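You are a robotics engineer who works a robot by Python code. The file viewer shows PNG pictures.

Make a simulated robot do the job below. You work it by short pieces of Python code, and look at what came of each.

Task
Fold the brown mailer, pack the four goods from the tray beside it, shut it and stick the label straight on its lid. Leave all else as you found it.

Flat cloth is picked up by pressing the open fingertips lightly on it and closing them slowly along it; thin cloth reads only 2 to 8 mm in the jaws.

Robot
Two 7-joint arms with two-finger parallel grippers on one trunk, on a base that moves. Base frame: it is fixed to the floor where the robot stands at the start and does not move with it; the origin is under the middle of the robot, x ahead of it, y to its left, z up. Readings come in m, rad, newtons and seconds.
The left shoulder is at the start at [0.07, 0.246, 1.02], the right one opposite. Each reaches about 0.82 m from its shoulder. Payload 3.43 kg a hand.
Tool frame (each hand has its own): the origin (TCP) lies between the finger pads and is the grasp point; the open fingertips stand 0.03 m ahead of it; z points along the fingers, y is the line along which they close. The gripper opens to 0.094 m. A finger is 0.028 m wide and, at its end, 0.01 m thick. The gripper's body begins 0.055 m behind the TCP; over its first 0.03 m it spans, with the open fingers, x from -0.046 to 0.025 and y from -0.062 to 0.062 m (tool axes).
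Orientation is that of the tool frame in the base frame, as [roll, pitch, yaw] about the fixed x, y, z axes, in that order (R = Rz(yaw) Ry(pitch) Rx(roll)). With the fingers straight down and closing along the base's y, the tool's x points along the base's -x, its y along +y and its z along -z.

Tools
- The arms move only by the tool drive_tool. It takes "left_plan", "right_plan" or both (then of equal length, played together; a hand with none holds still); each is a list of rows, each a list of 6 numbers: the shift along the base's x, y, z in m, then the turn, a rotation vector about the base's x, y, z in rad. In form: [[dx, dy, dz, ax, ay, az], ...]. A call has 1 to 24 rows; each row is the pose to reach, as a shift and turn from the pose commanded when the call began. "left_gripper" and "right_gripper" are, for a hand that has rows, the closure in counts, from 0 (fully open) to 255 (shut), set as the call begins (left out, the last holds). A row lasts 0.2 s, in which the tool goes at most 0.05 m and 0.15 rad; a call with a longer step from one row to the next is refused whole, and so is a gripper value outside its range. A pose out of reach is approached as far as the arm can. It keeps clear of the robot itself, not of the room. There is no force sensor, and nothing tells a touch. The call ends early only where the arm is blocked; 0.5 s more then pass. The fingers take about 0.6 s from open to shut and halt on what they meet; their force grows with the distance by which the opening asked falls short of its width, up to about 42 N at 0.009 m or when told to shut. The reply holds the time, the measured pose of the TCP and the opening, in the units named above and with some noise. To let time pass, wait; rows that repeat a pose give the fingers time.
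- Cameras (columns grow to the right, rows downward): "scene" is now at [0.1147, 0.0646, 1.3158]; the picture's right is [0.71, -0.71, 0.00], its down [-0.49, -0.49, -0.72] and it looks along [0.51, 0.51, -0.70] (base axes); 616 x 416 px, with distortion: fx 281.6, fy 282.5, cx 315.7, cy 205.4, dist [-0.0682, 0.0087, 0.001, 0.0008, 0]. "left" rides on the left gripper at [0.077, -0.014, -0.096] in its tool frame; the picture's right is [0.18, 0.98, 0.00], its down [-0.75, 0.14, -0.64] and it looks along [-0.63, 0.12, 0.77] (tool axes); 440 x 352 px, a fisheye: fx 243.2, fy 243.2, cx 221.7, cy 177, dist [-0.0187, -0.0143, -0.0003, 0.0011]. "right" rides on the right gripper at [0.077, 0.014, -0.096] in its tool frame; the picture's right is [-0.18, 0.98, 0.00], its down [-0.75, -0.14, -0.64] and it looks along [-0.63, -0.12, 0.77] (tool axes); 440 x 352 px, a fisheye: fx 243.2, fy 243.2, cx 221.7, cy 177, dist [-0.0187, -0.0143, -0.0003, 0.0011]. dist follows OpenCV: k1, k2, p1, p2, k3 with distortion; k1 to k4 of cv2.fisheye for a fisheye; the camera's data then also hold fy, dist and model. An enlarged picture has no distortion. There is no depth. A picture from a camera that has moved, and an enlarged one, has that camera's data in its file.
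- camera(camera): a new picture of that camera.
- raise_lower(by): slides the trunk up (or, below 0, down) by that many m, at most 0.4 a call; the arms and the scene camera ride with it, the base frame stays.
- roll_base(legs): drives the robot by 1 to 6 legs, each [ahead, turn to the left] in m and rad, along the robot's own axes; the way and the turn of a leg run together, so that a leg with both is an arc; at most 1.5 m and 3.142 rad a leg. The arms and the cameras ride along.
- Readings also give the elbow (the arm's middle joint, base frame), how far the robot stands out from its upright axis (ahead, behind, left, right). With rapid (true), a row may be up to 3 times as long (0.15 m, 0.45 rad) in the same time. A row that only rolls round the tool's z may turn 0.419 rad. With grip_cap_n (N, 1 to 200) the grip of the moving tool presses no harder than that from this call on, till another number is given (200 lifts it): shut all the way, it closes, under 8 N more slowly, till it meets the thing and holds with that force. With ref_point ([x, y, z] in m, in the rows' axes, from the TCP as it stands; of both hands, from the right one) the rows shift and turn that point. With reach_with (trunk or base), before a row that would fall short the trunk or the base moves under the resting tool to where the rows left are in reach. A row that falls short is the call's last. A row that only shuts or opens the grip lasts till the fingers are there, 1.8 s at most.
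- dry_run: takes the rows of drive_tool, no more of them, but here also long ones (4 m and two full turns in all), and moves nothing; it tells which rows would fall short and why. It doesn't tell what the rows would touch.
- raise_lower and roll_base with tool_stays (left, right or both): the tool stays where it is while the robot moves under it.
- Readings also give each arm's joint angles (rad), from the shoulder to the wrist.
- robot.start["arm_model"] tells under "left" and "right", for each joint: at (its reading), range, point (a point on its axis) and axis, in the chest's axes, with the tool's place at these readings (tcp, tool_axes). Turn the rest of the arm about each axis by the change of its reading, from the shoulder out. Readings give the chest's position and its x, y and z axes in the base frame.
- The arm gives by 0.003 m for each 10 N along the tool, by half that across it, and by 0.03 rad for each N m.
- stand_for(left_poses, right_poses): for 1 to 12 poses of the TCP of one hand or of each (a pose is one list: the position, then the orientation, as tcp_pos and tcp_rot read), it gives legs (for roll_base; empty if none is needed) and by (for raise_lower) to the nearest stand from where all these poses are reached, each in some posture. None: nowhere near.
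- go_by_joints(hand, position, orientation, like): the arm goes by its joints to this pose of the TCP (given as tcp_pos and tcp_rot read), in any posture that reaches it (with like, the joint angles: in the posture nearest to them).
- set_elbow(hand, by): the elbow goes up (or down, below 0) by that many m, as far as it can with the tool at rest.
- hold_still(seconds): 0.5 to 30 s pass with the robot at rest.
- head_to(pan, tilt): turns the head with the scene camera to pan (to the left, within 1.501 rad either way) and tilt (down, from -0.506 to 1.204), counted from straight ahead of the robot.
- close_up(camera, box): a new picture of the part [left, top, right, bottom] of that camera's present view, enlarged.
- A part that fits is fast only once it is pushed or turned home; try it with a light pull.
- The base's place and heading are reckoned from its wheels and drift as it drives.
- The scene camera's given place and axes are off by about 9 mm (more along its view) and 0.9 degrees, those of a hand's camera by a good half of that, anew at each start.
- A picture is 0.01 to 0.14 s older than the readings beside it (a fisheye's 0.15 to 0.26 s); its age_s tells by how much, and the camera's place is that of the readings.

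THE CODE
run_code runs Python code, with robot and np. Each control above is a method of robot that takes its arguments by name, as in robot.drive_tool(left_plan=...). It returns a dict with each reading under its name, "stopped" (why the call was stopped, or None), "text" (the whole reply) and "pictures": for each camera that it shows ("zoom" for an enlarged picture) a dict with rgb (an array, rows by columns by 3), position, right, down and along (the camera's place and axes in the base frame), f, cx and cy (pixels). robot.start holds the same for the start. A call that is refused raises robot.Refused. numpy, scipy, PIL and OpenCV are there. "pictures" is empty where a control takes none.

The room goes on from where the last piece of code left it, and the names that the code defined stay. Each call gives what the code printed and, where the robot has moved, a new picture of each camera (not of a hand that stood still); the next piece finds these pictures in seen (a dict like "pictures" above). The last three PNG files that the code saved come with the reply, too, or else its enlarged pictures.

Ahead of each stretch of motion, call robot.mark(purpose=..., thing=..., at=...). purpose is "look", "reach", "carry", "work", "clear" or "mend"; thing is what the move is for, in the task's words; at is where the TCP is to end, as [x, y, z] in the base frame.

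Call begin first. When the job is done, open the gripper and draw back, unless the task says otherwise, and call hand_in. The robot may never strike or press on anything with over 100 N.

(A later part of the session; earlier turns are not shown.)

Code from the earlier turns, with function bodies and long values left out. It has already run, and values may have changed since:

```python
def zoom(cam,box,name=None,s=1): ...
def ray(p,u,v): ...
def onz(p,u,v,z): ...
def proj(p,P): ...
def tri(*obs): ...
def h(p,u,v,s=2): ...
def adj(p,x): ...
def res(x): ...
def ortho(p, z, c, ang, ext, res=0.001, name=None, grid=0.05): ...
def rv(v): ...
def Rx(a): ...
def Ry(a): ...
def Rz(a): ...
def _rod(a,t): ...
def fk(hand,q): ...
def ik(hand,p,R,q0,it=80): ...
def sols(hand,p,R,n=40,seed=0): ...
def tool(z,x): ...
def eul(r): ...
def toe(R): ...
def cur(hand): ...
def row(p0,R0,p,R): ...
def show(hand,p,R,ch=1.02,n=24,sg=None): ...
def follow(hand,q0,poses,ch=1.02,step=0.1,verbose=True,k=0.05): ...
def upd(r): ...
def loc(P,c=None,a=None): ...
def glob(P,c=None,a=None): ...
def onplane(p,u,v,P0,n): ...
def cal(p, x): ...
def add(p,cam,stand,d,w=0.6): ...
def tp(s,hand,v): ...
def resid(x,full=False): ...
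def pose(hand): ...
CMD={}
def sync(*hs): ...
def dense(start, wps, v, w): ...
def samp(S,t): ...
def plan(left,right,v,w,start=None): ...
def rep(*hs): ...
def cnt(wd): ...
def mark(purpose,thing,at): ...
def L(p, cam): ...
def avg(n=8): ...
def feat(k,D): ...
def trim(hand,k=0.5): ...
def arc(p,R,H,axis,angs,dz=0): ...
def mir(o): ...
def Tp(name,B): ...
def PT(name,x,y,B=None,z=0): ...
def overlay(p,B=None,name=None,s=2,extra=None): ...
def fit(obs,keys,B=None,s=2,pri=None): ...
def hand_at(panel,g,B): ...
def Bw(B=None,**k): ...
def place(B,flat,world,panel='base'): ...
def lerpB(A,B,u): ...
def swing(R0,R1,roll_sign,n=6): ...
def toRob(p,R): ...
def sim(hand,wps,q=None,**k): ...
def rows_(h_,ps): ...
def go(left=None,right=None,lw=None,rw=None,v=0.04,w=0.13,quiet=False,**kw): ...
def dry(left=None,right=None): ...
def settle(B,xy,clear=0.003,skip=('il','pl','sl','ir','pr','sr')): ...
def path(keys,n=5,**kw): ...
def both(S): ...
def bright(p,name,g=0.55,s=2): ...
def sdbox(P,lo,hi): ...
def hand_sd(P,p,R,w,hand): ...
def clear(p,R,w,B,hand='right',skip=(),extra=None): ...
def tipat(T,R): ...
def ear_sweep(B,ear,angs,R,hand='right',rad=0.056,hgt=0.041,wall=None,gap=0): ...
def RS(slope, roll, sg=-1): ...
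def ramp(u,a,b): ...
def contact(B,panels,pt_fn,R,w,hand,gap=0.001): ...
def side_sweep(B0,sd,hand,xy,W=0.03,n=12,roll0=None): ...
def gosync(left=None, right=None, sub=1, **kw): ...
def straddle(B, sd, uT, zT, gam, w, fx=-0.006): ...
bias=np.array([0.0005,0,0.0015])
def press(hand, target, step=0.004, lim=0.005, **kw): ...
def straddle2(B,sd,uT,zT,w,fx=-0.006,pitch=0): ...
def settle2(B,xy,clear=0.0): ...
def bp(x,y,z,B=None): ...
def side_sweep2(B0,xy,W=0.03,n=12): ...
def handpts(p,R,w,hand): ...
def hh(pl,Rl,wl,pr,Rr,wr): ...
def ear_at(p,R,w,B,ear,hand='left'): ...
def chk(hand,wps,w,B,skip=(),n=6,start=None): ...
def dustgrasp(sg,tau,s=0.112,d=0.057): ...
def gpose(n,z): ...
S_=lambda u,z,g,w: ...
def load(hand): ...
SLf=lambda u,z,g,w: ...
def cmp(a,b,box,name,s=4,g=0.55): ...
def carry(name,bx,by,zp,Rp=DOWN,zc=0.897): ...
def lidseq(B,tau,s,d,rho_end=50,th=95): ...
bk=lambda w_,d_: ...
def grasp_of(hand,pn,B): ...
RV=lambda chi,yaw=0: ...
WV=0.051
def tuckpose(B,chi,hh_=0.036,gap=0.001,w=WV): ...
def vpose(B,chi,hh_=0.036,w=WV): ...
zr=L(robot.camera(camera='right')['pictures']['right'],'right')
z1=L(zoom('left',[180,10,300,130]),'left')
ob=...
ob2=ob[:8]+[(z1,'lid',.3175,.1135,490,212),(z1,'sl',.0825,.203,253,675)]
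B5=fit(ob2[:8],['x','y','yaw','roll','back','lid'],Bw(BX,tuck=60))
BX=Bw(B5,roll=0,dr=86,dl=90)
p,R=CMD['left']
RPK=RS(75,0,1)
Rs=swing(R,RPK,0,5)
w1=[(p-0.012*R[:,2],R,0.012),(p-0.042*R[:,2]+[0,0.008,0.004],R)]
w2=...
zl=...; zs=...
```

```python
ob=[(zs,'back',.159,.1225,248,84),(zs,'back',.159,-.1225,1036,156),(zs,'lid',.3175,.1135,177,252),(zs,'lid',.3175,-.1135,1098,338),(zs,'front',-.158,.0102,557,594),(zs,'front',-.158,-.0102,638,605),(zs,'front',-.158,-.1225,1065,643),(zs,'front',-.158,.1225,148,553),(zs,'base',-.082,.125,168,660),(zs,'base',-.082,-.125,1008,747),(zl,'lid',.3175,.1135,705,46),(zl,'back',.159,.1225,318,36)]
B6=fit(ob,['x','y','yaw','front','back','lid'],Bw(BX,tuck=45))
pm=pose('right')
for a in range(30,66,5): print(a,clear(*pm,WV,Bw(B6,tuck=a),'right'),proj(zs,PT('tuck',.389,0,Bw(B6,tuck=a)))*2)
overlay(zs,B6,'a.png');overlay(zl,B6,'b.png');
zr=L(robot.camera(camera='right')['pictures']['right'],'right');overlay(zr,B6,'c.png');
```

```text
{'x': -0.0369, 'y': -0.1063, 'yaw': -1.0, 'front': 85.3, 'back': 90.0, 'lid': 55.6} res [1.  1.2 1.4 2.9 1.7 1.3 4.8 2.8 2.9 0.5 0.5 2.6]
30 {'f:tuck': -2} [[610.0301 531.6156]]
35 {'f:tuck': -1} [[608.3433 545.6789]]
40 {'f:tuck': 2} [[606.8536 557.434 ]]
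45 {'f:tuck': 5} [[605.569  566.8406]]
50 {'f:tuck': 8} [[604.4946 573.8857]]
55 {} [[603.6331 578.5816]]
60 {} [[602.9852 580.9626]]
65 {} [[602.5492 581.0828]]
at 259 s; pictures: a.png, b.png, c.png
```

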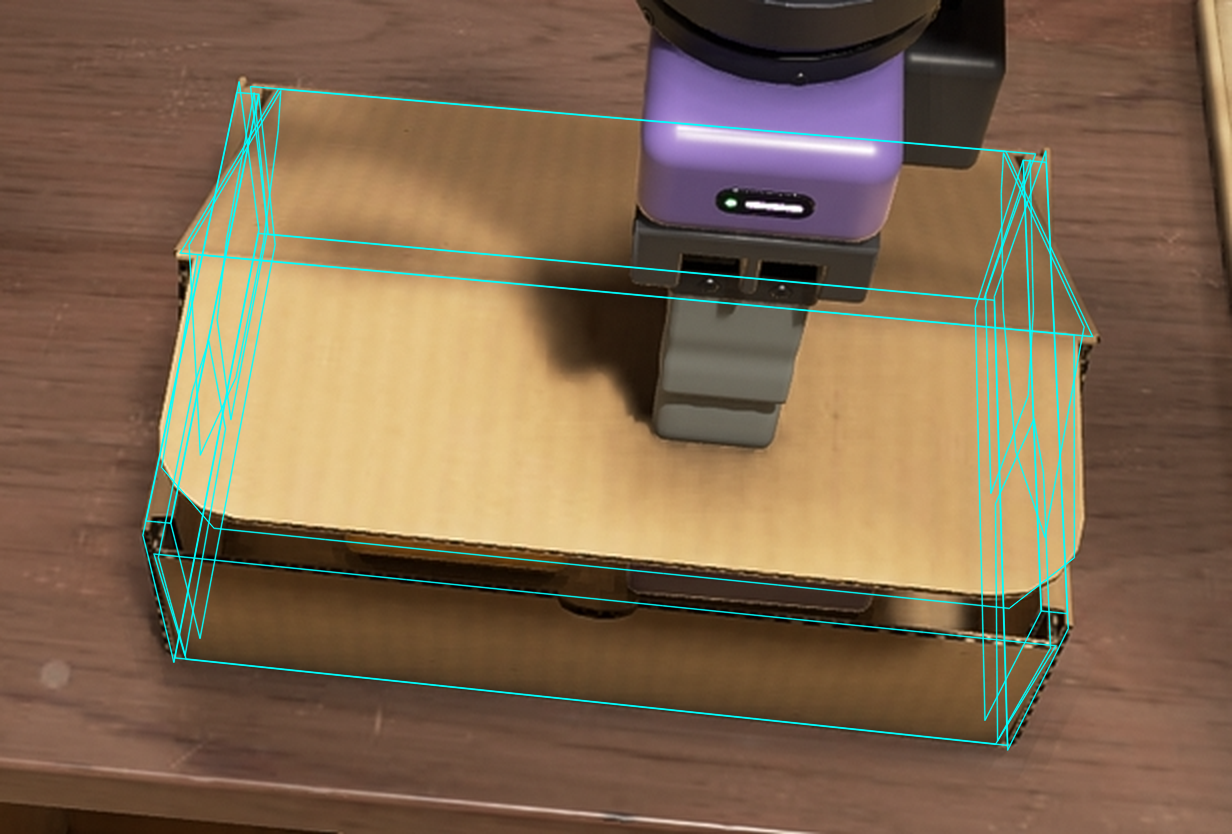

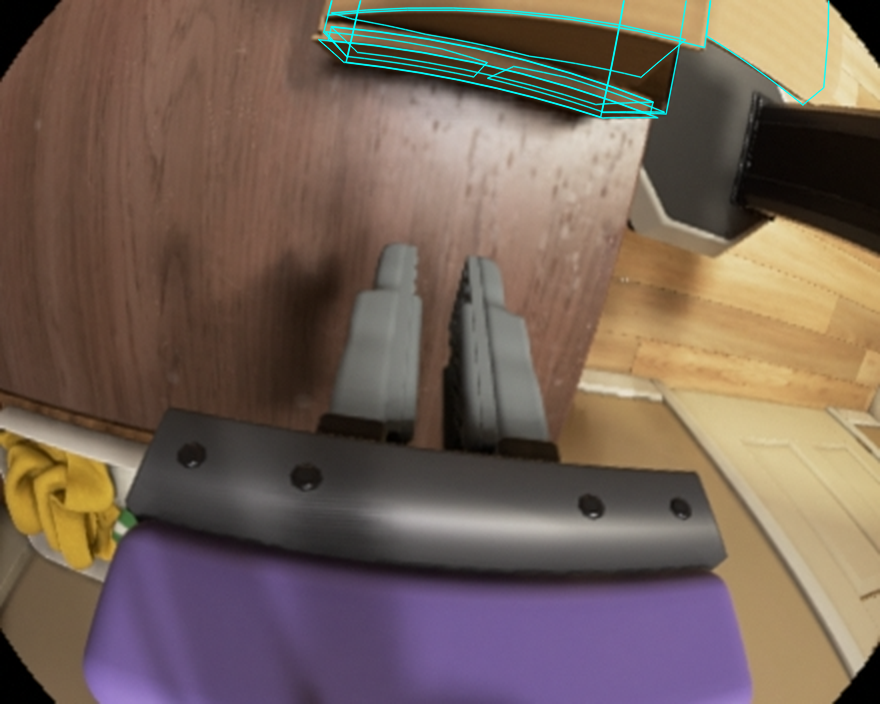

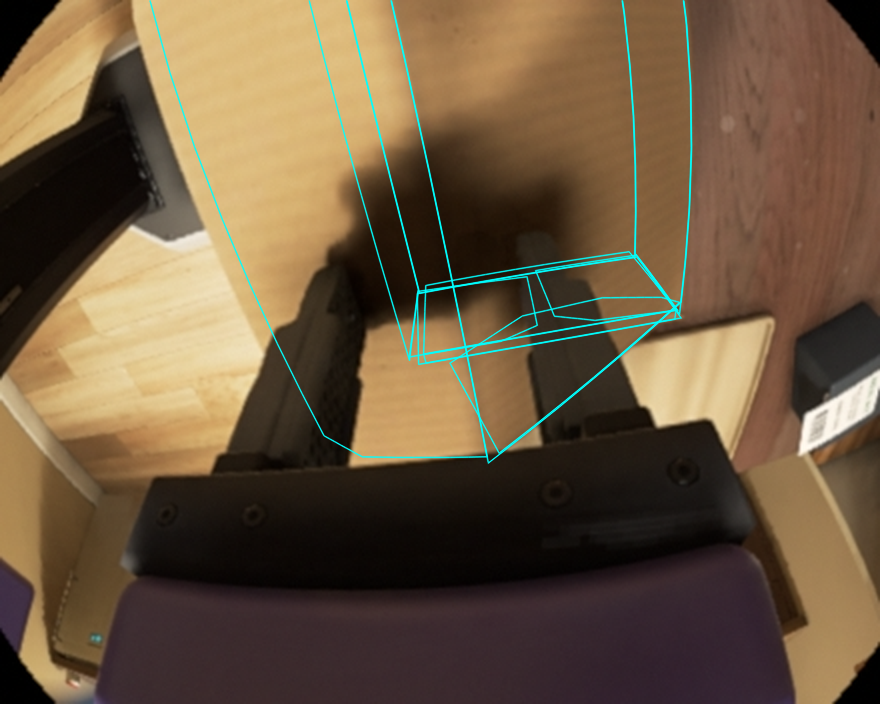

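```python
BX=Bw(B6,tuck=39,dl=87,dr=87)
RB=Rz(BX['yaw'])@Ry(8)@RS(65,0,1);print(RB[:,2])
pB=contact(BX,['back','lid'],lambda off: tipat(bp(0.082+0.012+off,0.012,0.064),RB),RB,0.014,'left',0.0012)
print(pB,clear(pB,RB,0.014,BX,'left'))
wl=[(np.array([0.04,0.075,0.935]),swing(CMD['left'][1],RB,0,2)[0]),(pB+[0.014,0.05,0.04],RB),(pB+[0.008,0.006,0.006],RB),(pB,RB,0.008)]
chk('left',wl,0.014,BX);sim('left',wl);dry(left=wl)
YV=-0.005;WV=0.064
def tuckpose(B,chi,hh_,gap=0.001,w=None):
    w=w or WV;R=RV(chi,B['yaw']);lead=R@[0,-w/2,0.03]
    return PT('tuck',0.3175+hh_,YV,B,z=-0.001-gap)-lead,R
chi0=BX['back']+BX['lid']-90-43.2
seqT=[(20,0.058,0.006),(32,0.058,0.004),(45,0.057,0.001),(58,0.055,0),(70,0.053,0),(82,0.051,0),(94,0.0495,0),(106,0.048,0)]
TK=[tuckpose(Bw(BX,tuck=a),chi0,h_,g_) for a,h_,g_ in seqT]
for (p,R),(a,_,_) in zip(TK,seqT): print(a,p,clear(p,R,WV,Bw(BX,tuck=max(a,29)),'right'),hh(pB,RB,0.014,p,R,WV))
print(CMD['right'][0],chi0);sim('right',TK[::2]);
```

```text
[-0.1336 -0.4203 -0.8975]
[ 0.0668 -0.0835  0.8528] {'f:back': 1, 'f:lid': 3}
[0.04  0.075 0.935] {}
[ 0.0808 -0.0335  0.8928] {}
[ 0.0748 -0.0775  0.8588] {}
[ 0.0668 -0.0835  0.8528] {'f:back': 1, 'f:lid': 3}
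   [ 2.19  0.03  0.02  1.24  0.71 -1.24  1.72] [0.32 0.25 0.14] err 0.000 jump 0.11
   [ 1.8  -0.09  0.17  0.67  0.75 -1.45  2.02] [0.36 0.22 0.04] err 0.000 jump 0.12
   [ 1.69 -0.17  0.18  0.56  0.72 -1.41  2.07] [0.36 0.19 0.  ] err 0.000 jump 0.05
   [ 1.72 -0.17  0.19  0.64  0.7  -1.35  2.04] [0.36 0.19 0.01] err 0.000 jump 0.08
every row is in reach
20 [-0.1165 -0.1099  0.9867] {} 93
32 [-0.1198 -0.1098  0.9729] {'f:tuck': 3} 93
45 [-0.1185 -0.1099  0.957 ] {'f:tuck': 2} 88
58 [-0.1129 -0.11    0.9444] {'f:lid': 1, 'f:tuck': 1} 81
70 [-0.1057 -0.1101  0.9355] {'f:lid': -1, 'f:tuck': 2} 74
82 [-0.0972 -0.1102  0.9285] {'f:lid': -1, 'f:tuck': 3} 67
94 [-0.088  -0.1104  0.9233] {'f:lid': -2, 'f:tuck': 2} 60
106 [-0.0781 -0.1106  0.9203] {'f:lid': 1, 'f:tuck': 1} 52
[-0.0929 -0.1284  0.9577] 12.449411922558184
   [ 2.43  0.1   0.86  1.88  1.88  1.03 -0.53] [ 0.27 -0.25  0.21] err 0.000 jump 0.13
   [ 2.36  0.09  0.85  1.89  1.79  1.   -0.44] [ 0.29 -0.25  0.19] err 0.000 jump 0.04
   [ 2.28  0.09  0.84  1.84  1.73  0.99 -0.43] [ 0.3  -0.25  0.17] err 0.000 jump 0.04
   [ 2.21  0.09  0.84  1.77  1.69  1.   -0.46] [ 0.31 -0.25  0.16] err 0.000 jump 0.03
at 259 s; pictures: scene
```

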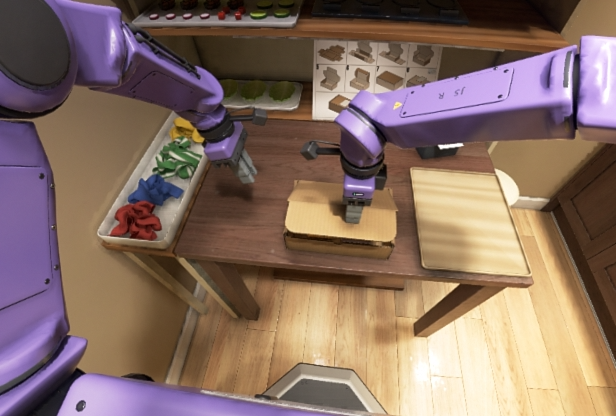

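```python
p,R=CMD['right'];T0=tuckpose(Bw(BX,tuck=27),18,0.058,0.005)
mark('reach','mailer lid tuck',T0[0])
go(left=wl,right=[(p+[-0.002,0,0.016],R,0.01),T0],rw=WV)
zs=L(zoom('scene',[270,170,410,270]),'scene');overlay(zs,Bw(BX,tuck=29),'a.png')
zl=L(robot.camera(camera='left')['pictures']['left'],'left');overlay(zl,Bw(BX,tuck=29),'b.png')
zr=L(robot.camera(camera='right')['pictures']['right'],'right');overlay(zr,Bw(BX,tuck=29),'c.png');
```

```text
left p [ 0.0668 -0.0836  0.8527] err mm [ 0.  -0.2 -0.1] deg [ 0.3 -0.2 -0.3] w 0.0141 q [ 1.73 -0.2   0.11  0.65  0.79 -1.36  2.01] elb [-0.2   0.07  1.16]
right p [-0.1208 -0.1079  0.9829] err mm [1.7 1.9 1.8] deg [ 0.1 -0.  -0. ] w 0.0641 q [ 2.53  0.03  0.81  1.96  1.88  0.89 -0.38] elb [-0.31 -0.34  1.37]
at 262 s; pictures: scene, right, left, a.png, b.png, c.png
```

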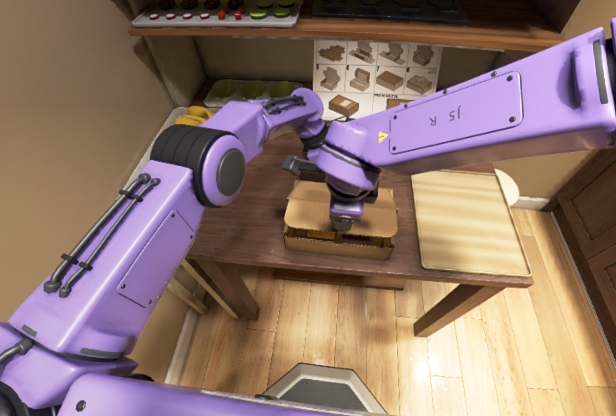

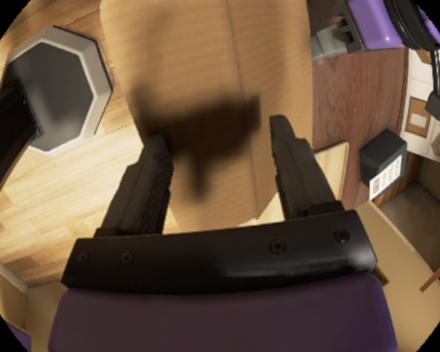

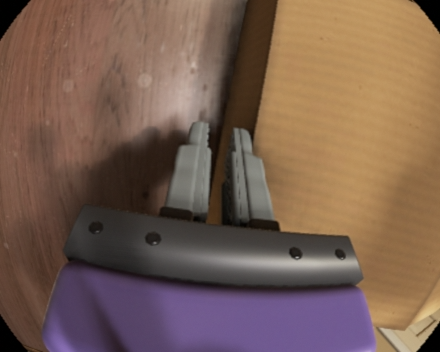

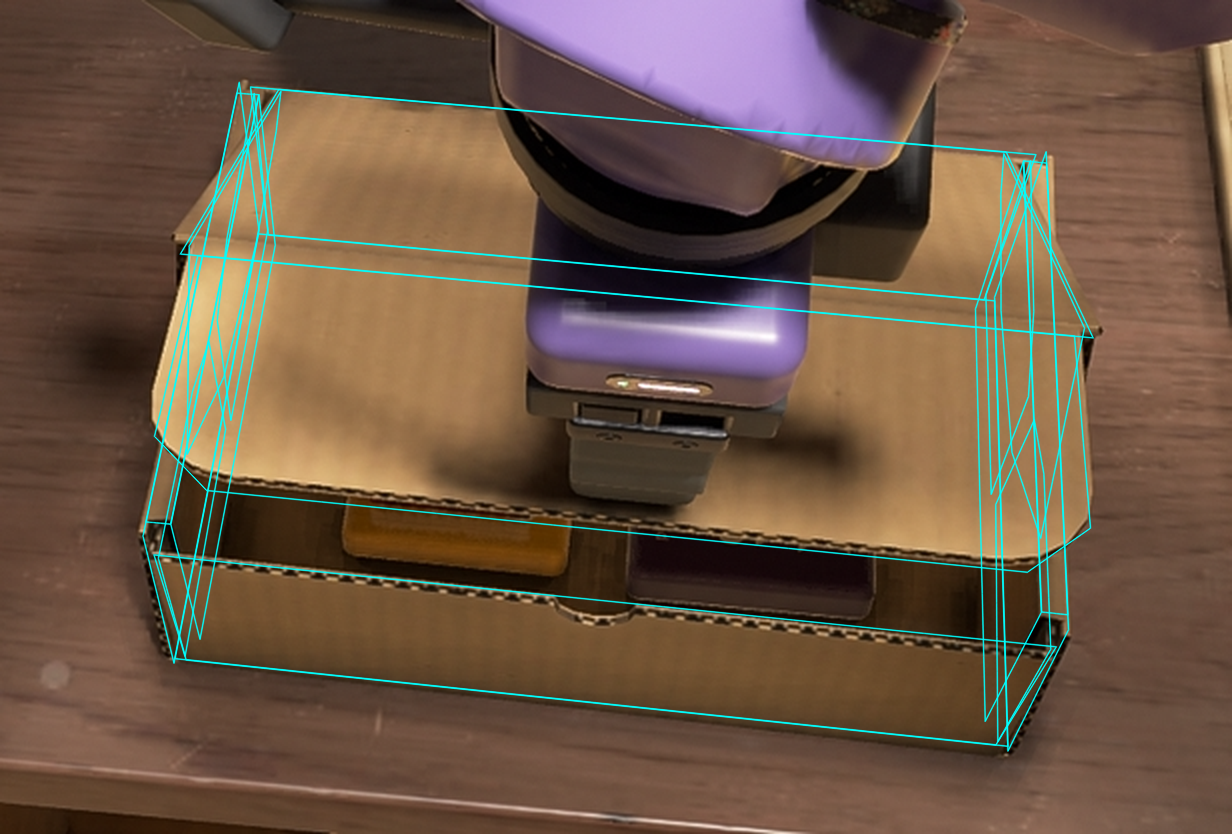

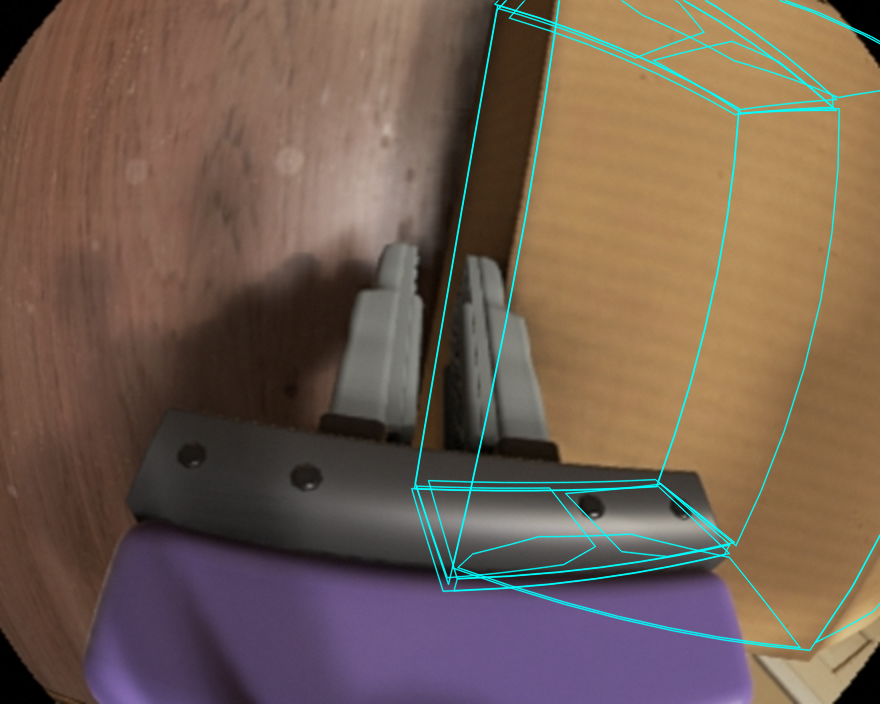

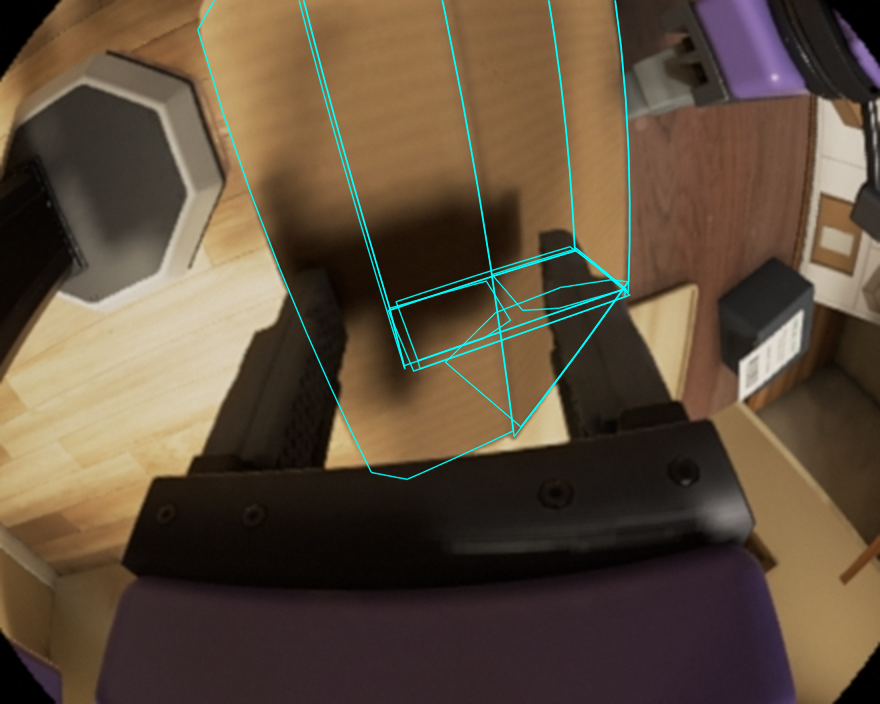

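```python
BX=Bw(BX,lid=54.3,x=-0.037,yaw=-1.3)
Bp=Bw(BX,x=BX['x']+0.002)
seqT=[(36,0.058,0.003,18),(47,0.057,0.001,18),(58,0.055,0,18),(70,0.053,0,18),(82,0.051,0,18),(94,0.0495,0,16.5),(106,0.048,0,12.5)]
TK=[tuckpose(Bw(Bp,tuck=a),c_,h_,g_) for a,h_,g_,c_ in seqT]
print([clear(p,R,WV,Bw(Bp,tuck=s_[0]),'right') for (p,R),s_ in zip(TK,seqT)])
mark('work','mailer lid tuck',TK[-1][0])
gosync(right=[(p-bias,R) for p,R in TK[:5]],sub=2);rep('left')
zs=L(zoom('scene',[270,170,410,270]),'scene');overlay(zs,Bw(Bp,tuck=82),'a.png')
zr=L(robot.camera(camera='right')['pictures']['right'],'right');overlay(zr,Bw(Bp,tuck=82),'c.png');
```

```text
[{'f:tuck': 2}, {'f:tuck': 1}, {'f:lid': 6, 'f:tuck': 1}, {'f:lid': 4, 'f:tuck': 2}, {'f:lid': 1, 'f:tuck': 3}, {'f:lid': 3, 'f:tuck': 2}, {'f:lid': 1, 'f:tuck': 1}]
right p [-0.0998 -0.11    0.9353] err mm [-1.6 -0.1  2.3] deg [0.1 0.4 0.3] w 0.0647 q [ 2.41 -0.04  0.73  1.88  1.84  0.79 -0.32] elb [-0.29 -0.32  1.34]
left p [ 0.0681 -0.0832  0.8536] err mm [1.3 0.3 0.8] deg [ 0.3 -0.4 -0.4] w 0.0137 q [ 1.73 -0.2   0.11  0.64  0.79 -1.36  2.01] elb [-0.2   0.07  1.16]
at 264 s; pictures: scene, right, a.png, c.png
```

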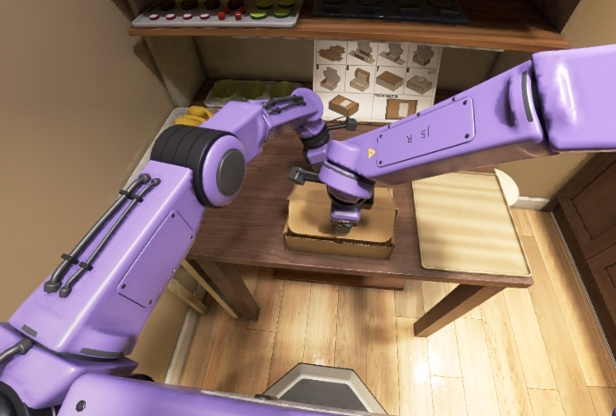

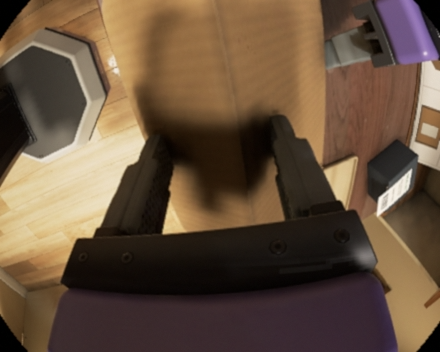

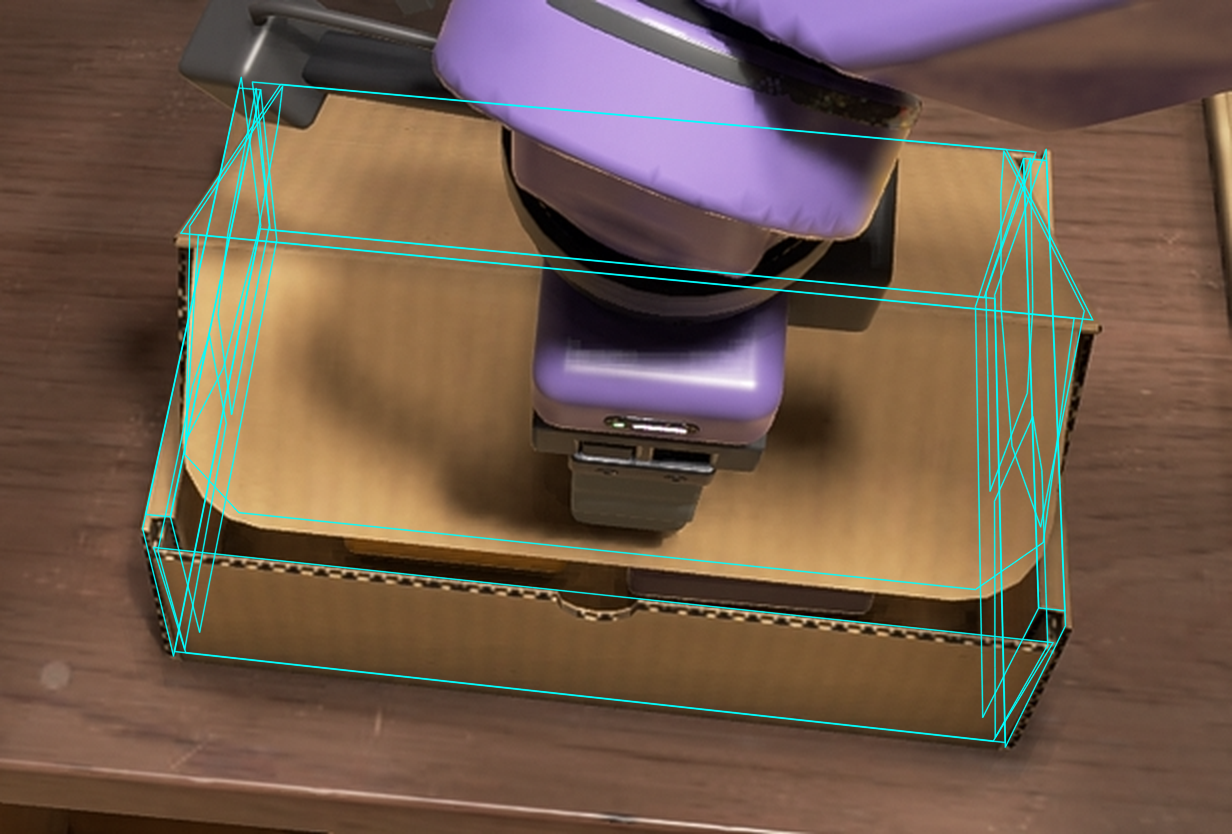

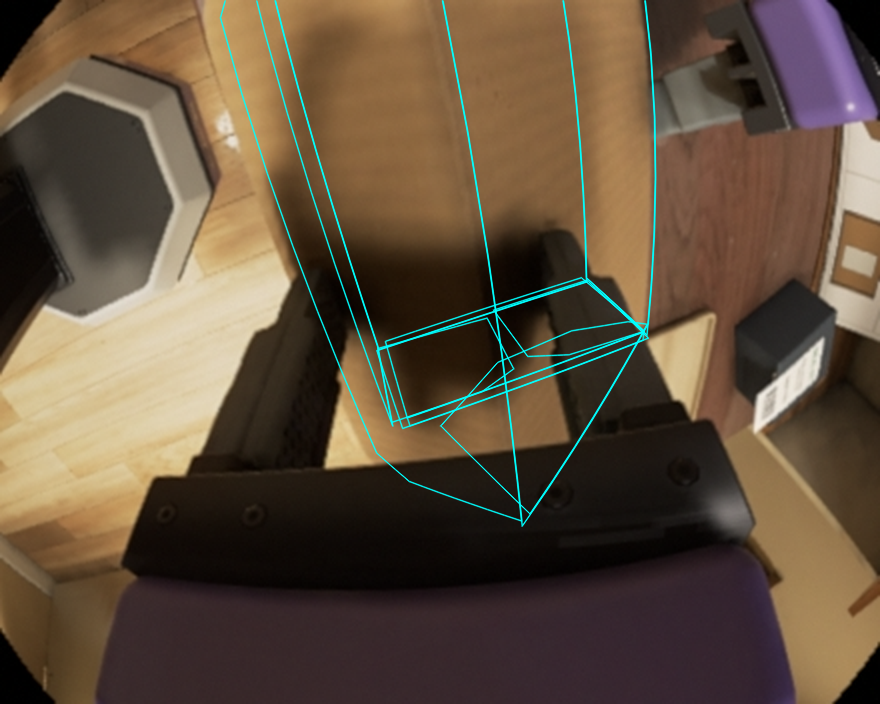

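```python
ob=[(zs,'back',.159,-.1225,1038,156),(zs,'lid',.3175,.1135,177,239),(zs,'lid',.3175,-.1135,1100,327),(zs,'front',-.158,.0102,556,596),(zs,'front',-.158,-.0102,636,607),(zs,'front',-.158,-.1225,1063,646),(zs,'front',-.158,.1225,149,553),(zs,'base',-.082,.125,169,658),(zs,'base',-.082,-.125,1008,749)]
B7=fit(ob,['x','y','yaw','front','back','lid'],Bw(BX,tuck=77))
for a in range(70,110,5): print(a,proj(zs,PT('tuck',.389,0,Bw(B7,tuck=a)))*2,proj(zr,PT('tuck',.389,0.04,Bw(B7,tuck=a)))*2)
BX=B7
TK=[tuckpose(Bw(BX,tuck=a),c_,h_,g_) for a,h_,g_,c_ in [(88,0.0505,0,17.5),(97,0.049,0,16),(107,0.048,0,BX['back']+BX['lid']-90-42.5)]]
print([clear(p,R,WV,Bw(BX,tuck=a),'right') for (p,R),a in zip(TK,(88,97,107))])
gosync(right=[(p-bias,R) for p,R in TK],sub=2);rep('left')
zs=L(zoom('scene',[270,170,410,270]),'scene');overlay(zs,Bw(BX,tuck=105),'a.png')
zr=L(robot.camera(camera='right')['pictures']['right'],'right');overlay(zr,Bw(BX,tuck=105),'c.png');
```

```text
{'x': -0.0365, 'y': -0.1067, 'yaw': -1.2, 'front': 84.9, 'back': 91.0, 'lid': 53.1} res [1.1 1.7 2.4 2.  1.3 4.  2.3 2.6 0.6]
70 [[603.0223 568.8321]] [[227.1902 199.19  ]]
75 [[602.9796 565.415 ]] [[240.1703 190.1444]]
80 [[603.1417 559.95  ]] [[253.7406 181.5193]]
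85 [[603.5012 552.5399]] [[267.8396 173.3186]]
90 [[604.0494 543.295 ]] [[282.4122 165.5463]]
95 [[604.7773 532.3316]] [[297.4095 158.2057]]
100 [[605.6749 519.7695]] [[312.7868 151.3003]]
105 [[606.732  505.7314]] [[328.5036 144.8334]]
[{'f:lid': 3, 'f:tuck': 3}, {'f:lid': 3, 'f:tuck': 1}, {'f:lid': 2, 'f:tuck': 1}]
right p [-0.0774 -0.1117  0.924 ] err mm [-0.5 -0.8  1.9] deg [-0.   0.5  0.4] w 0.0646 q [ 2.28  0.    0.74  1.72  1.91  0.92 -0.57] elb [-0.26 -0.34  1.31]
left p [ 0.0683 -0.0833  0.8536] err mm [1.5 0.2 0.8] deg [ 0.3 -0.4 -0.4] w 0.0137 q [ 1.73 -0.2   0.11  0.64  0.79 -1.36  2.01] elb [-0.2   0.07  1.16]
at 266 s; pictures: scene, right, a.png, c.png
```

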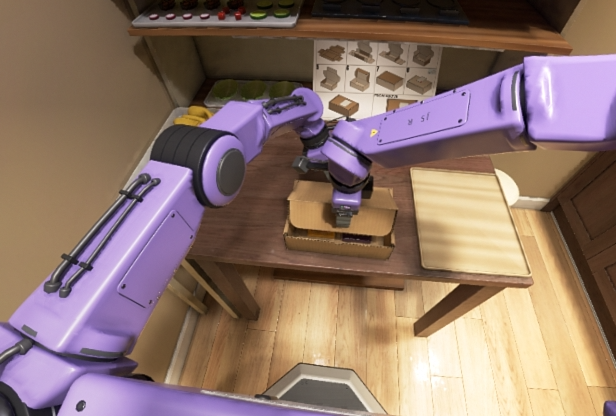

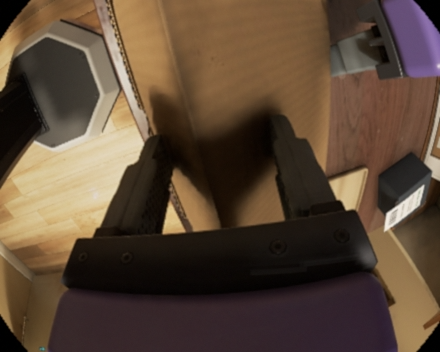

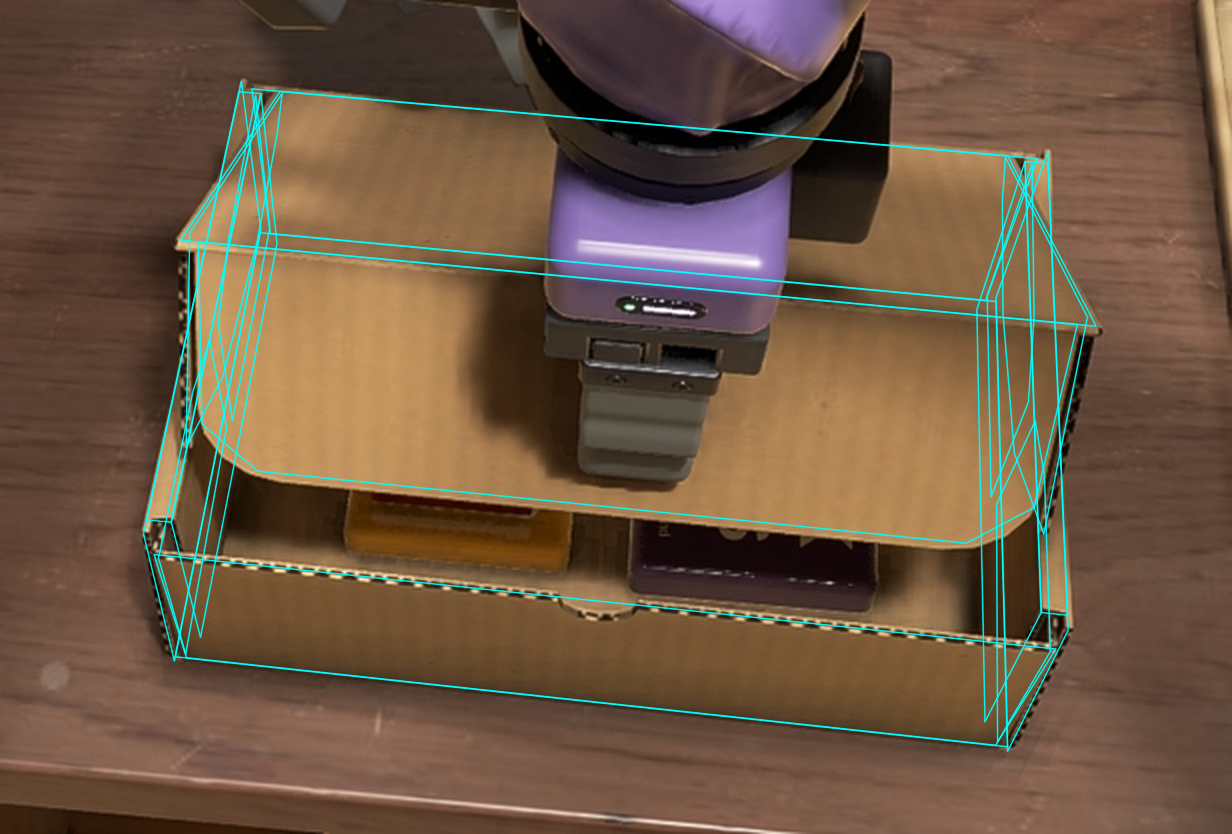

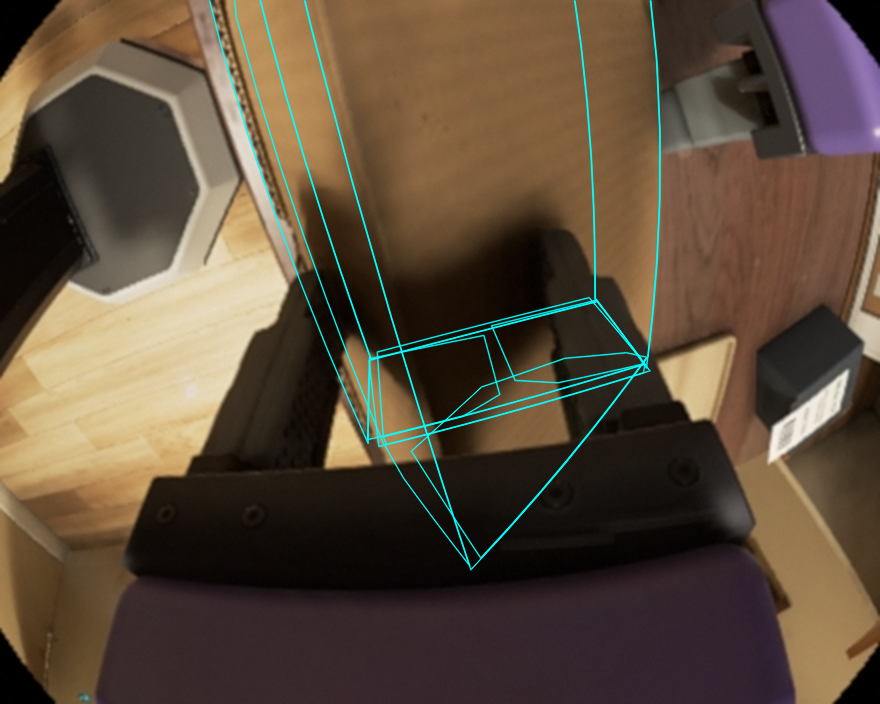

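```python
BX=Bw(BX,tuck=104,lid=53.5)
Hh=PT('lid',0.159,0,BX);ax=Rz(BX['yaw'])@[0,-1,0]
p0,R0=CMD['right']
AR=arc(p0,R0,Hh,ax,[3.5,7,10.5,13.5,16.5])
print([clear(p+bias,R,WV,Bw(BX,lid=53.5+a),'right') for (p,R),a in zip(AR,[3.5,7,10.5,13.5,16.5])],[PT('tuck',.389,0,Bw(BX,lid=53.5+a))-PT('front',-.158,0,BX) for a in(10.5,16.5)])
mark('work','mailer lid',AR[-1][0])
gosync(right=AR[:3],sub=1);rep('left')
zs=L(zoom('scene',[270,170,410,270]),'scene');overlay(zs,Bw(BX,lid=64),'a.png')
zr=L(zoom('right',[80,0,220,140]),'right');bright(zr,'c.png',0.7)
```

```text
[{'f:lid': 3, 'f:tuck': 0}, {'f:lid': 3, 'f:tuck': 0}, {'f:lid': 3, 'f:tuck': 0}, {'f:lid': 3, 'f:tuck': 0}, {'f:front': 6, 'f:lid': 3, 'f:tuck': 0}] [array([ 0.0102, -0.0002, -0.0018]), array([ 0.0114, -0.0002, -0.0182])]
right p [-0.0879 -0.1109  0.9008] err mm [ 2.  -0.3  2. ] deg [0.  0.1 0.4] w 0.0646 q [ 2.38 -0.15  0.65  1.87  1.72  0.64 -0.11] elb [-0.28 -0.3   1.33]
left p [ 0.0682 -0.0832  0.8537] err mm [1.4 0.2 0.9] deg [ 0.3 -0.3 -0.2] w 0.0137 q [ 1.73 -0.2   0.11  0.64  0.79 -1.36  2.01] elb [-0.2   0.07  1.16]
at 267 s; pictures: scene, right, a.png, c.png
```

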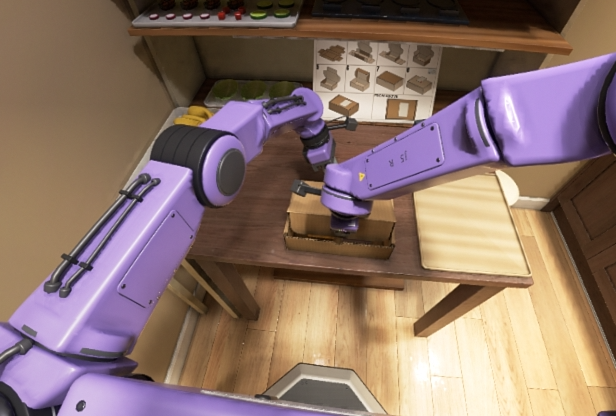

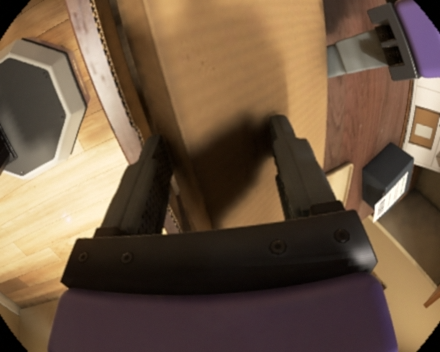

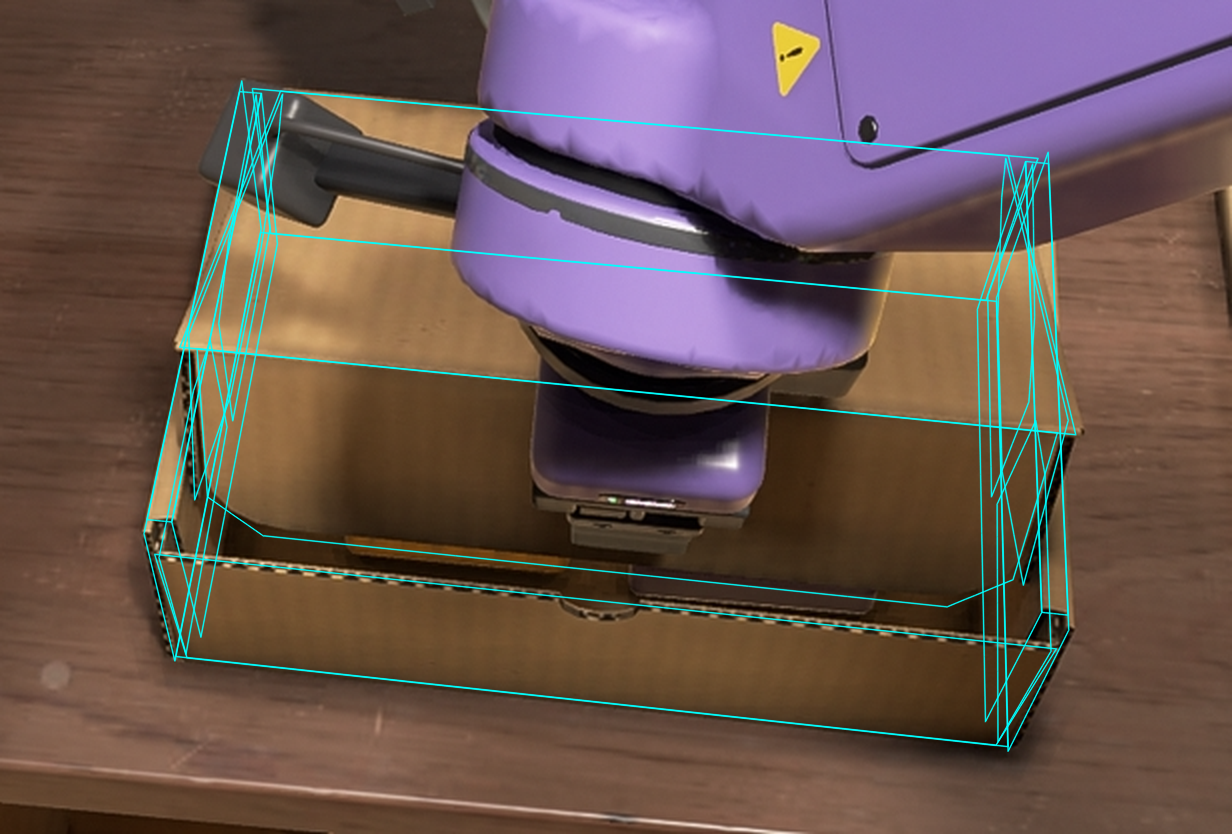

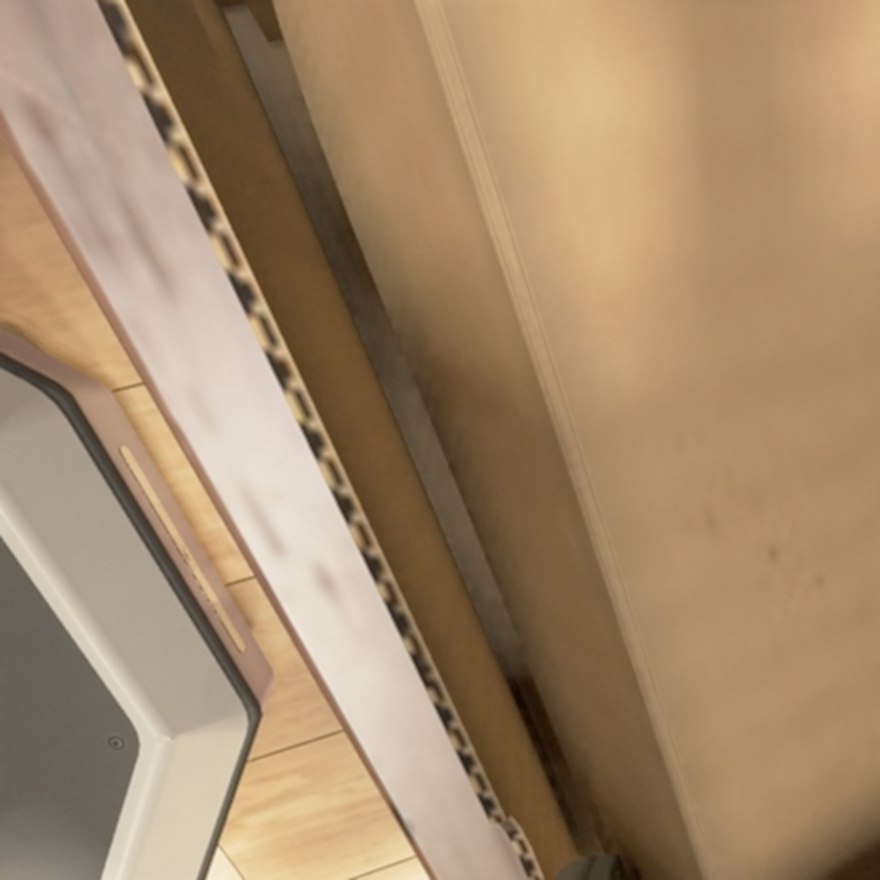

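```python
def tuck_on_wall(B):
    for a in np.arange(110,70,-0.5):
        b=Bw(B,tuck=a);R_,t_=Tp('front',b)
        if ((PT('tuck',.389,0,b)-t_)@R_)[2]<0.002: return a
def lidpress(rho,chi,g=0.057,gap=0.001):
    B=Bw(BX,lid=rho+90-BX['back']);B['tuck']=tuck_on_wall(B);R=RV(chi,B['yaw']);lead=R@[0,WV/2,0.03]
    off=0.02;P=np.array([PT('lid',a,YV,B) for a in np.arange(0.2,0.29,0.0005)])
    f=lambda off: PT('lid',0.3175-g,YV,B,z=-off)-lead
    while hand_sd(P,f(off),R,WV,'right')[0].min()>gap: off-=0.0002
    return f(off),R,B
LP=[lidpress(*a) for a in[(73,22),(75.5,13),(79,4),(83,-4),(87,-8),(90,-8)]]
for p,R,B in LP: print(p,round(B['tuck']),clear(p,R,WV,B,'right'))
print(AR[4][0],[hh(*CMD['left'],0.014,p,R,WV) for p,R,B in LP])
wr=[(p-[0.001,0,0.001],R) for p,R in AR[3:]]+[(p-bias,R) for p,R,B in LP]
if dry(right=wr):
    mark('work','mailer lid',wr[-1][0])
    gosync(right=wr,sub=2);rep('left')
    Bc=LP[-1][2]
    zs=L(zoom('scene',[270,170,410,270]),'scene');overlay(zs,Bc,'a.png')
    zr=L(robot.camera(camera='right')['pictures']['right'],'right');overlay(zr,Bc,'c.png');
```

```text
[-0.0946 -0.1105  0.8862] 97 {'f:front': 4, 'f:lid': 2, 'f:tuck': -1}
[-0.0928 -0.1105  0.8883] 96 {'f:lid': 3, 'f:tuck': 4}
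[-0.0904 -0.1106  0.8877] 96 {'f:lid': 2, 'f:tuck': 6}
[-0.0873 -0.1106  0.8854] 94 {'f:lid': 1, 'f:tuck': 7}
[-0.0856 -0.1107  0.8812] 92 {'f:lid': 1}
[-0.0859 -0.1107  0.8765] 89 {'f:lid': 2}
[-0.0953 -0.1105  0.8846] [74, 68, 54, 41, 35, 34]
every row is in reach
right p [-0.0851 -0.1113  0.8779] err mm [ 1.3 -0.6  2.9] deg [-0.1 -0.2  0.1] w 0.0638 q [ 2.    0.03  0.8   1.47  2.    1.22 -0.92] elb [-0.22 -0.34  1.24]
left p [ 0.0675 -0.0834  0.8534] err mm [0.7 0.1 0.6] deg [ 0.2 -0.1 -0.4] w 0.014 q [ 1.73 -0.2   0.11  0.65  0.79 -1.36  2.01] elb [-0.2   0.07  1.16]
at 271 s; pictures: scene, right, a.png, c.png
```

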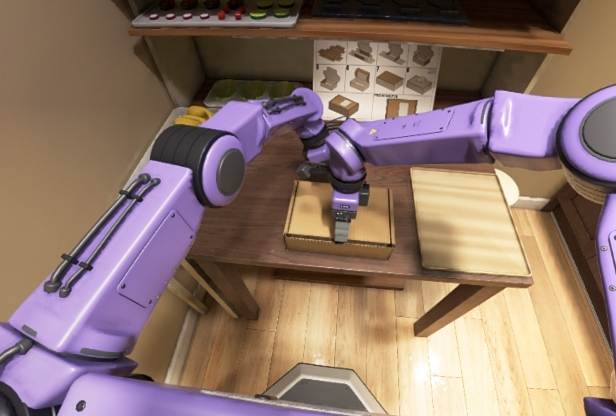

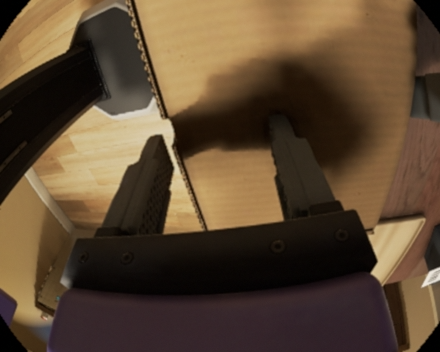

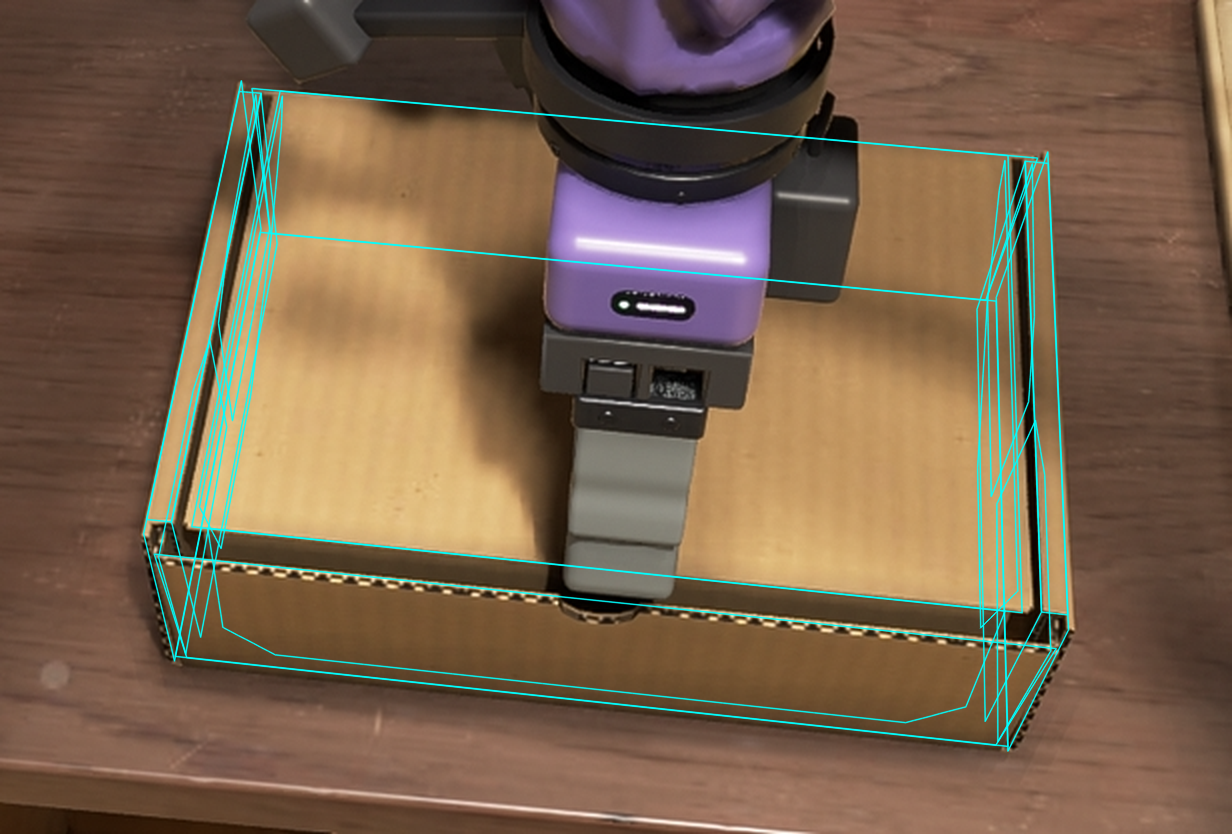

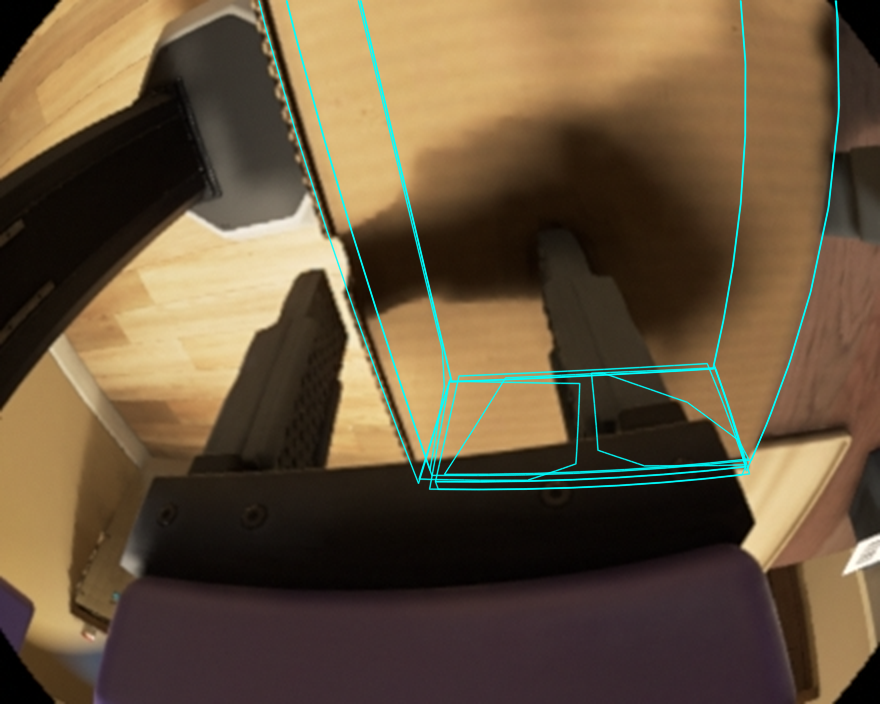

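```python
rep()
print(CMD)
```

```text
left p [ 0.0675 -0.0834  0.8534] err mm [0.7 0.1 0.6] deg [ 0.2 -0.1 -0.4] w 0.014 q [ 1.73 -0.2   0.11  0.65  0.79 -1.36  2.01] elb [-0.2   0.07  1.16]
right p [-0.0851 -0.1113  0.8779] err mm [ 1.3 -0.6  2.9] deg [-0.1 -0.2  0.1] w 0.0638 q [ 2.    0.03  0.8   1.47  2.    1.22 -0.92] elb [-0.22 -0.34  1.24]
{'left': (array([ 0.0668, -0.0835,  0.8528]), array([[ 0.0427, -0.9901, -0.1336],
       [-0.9072,  0.0176, -0.4203],
       [ 0.4185,  0.1392, -0.8975]])), 'right': (array([-0.0864, -0.1107,  0.875 ]), array([[ 0.0211,  0.99  , -0.1391],
       [ 0.9998, -0.0209,  0.0029],
       [ 0.    , -0.1392, -0.9903]]))}
at 271 s; pictures: none, as the robot has not moved
```

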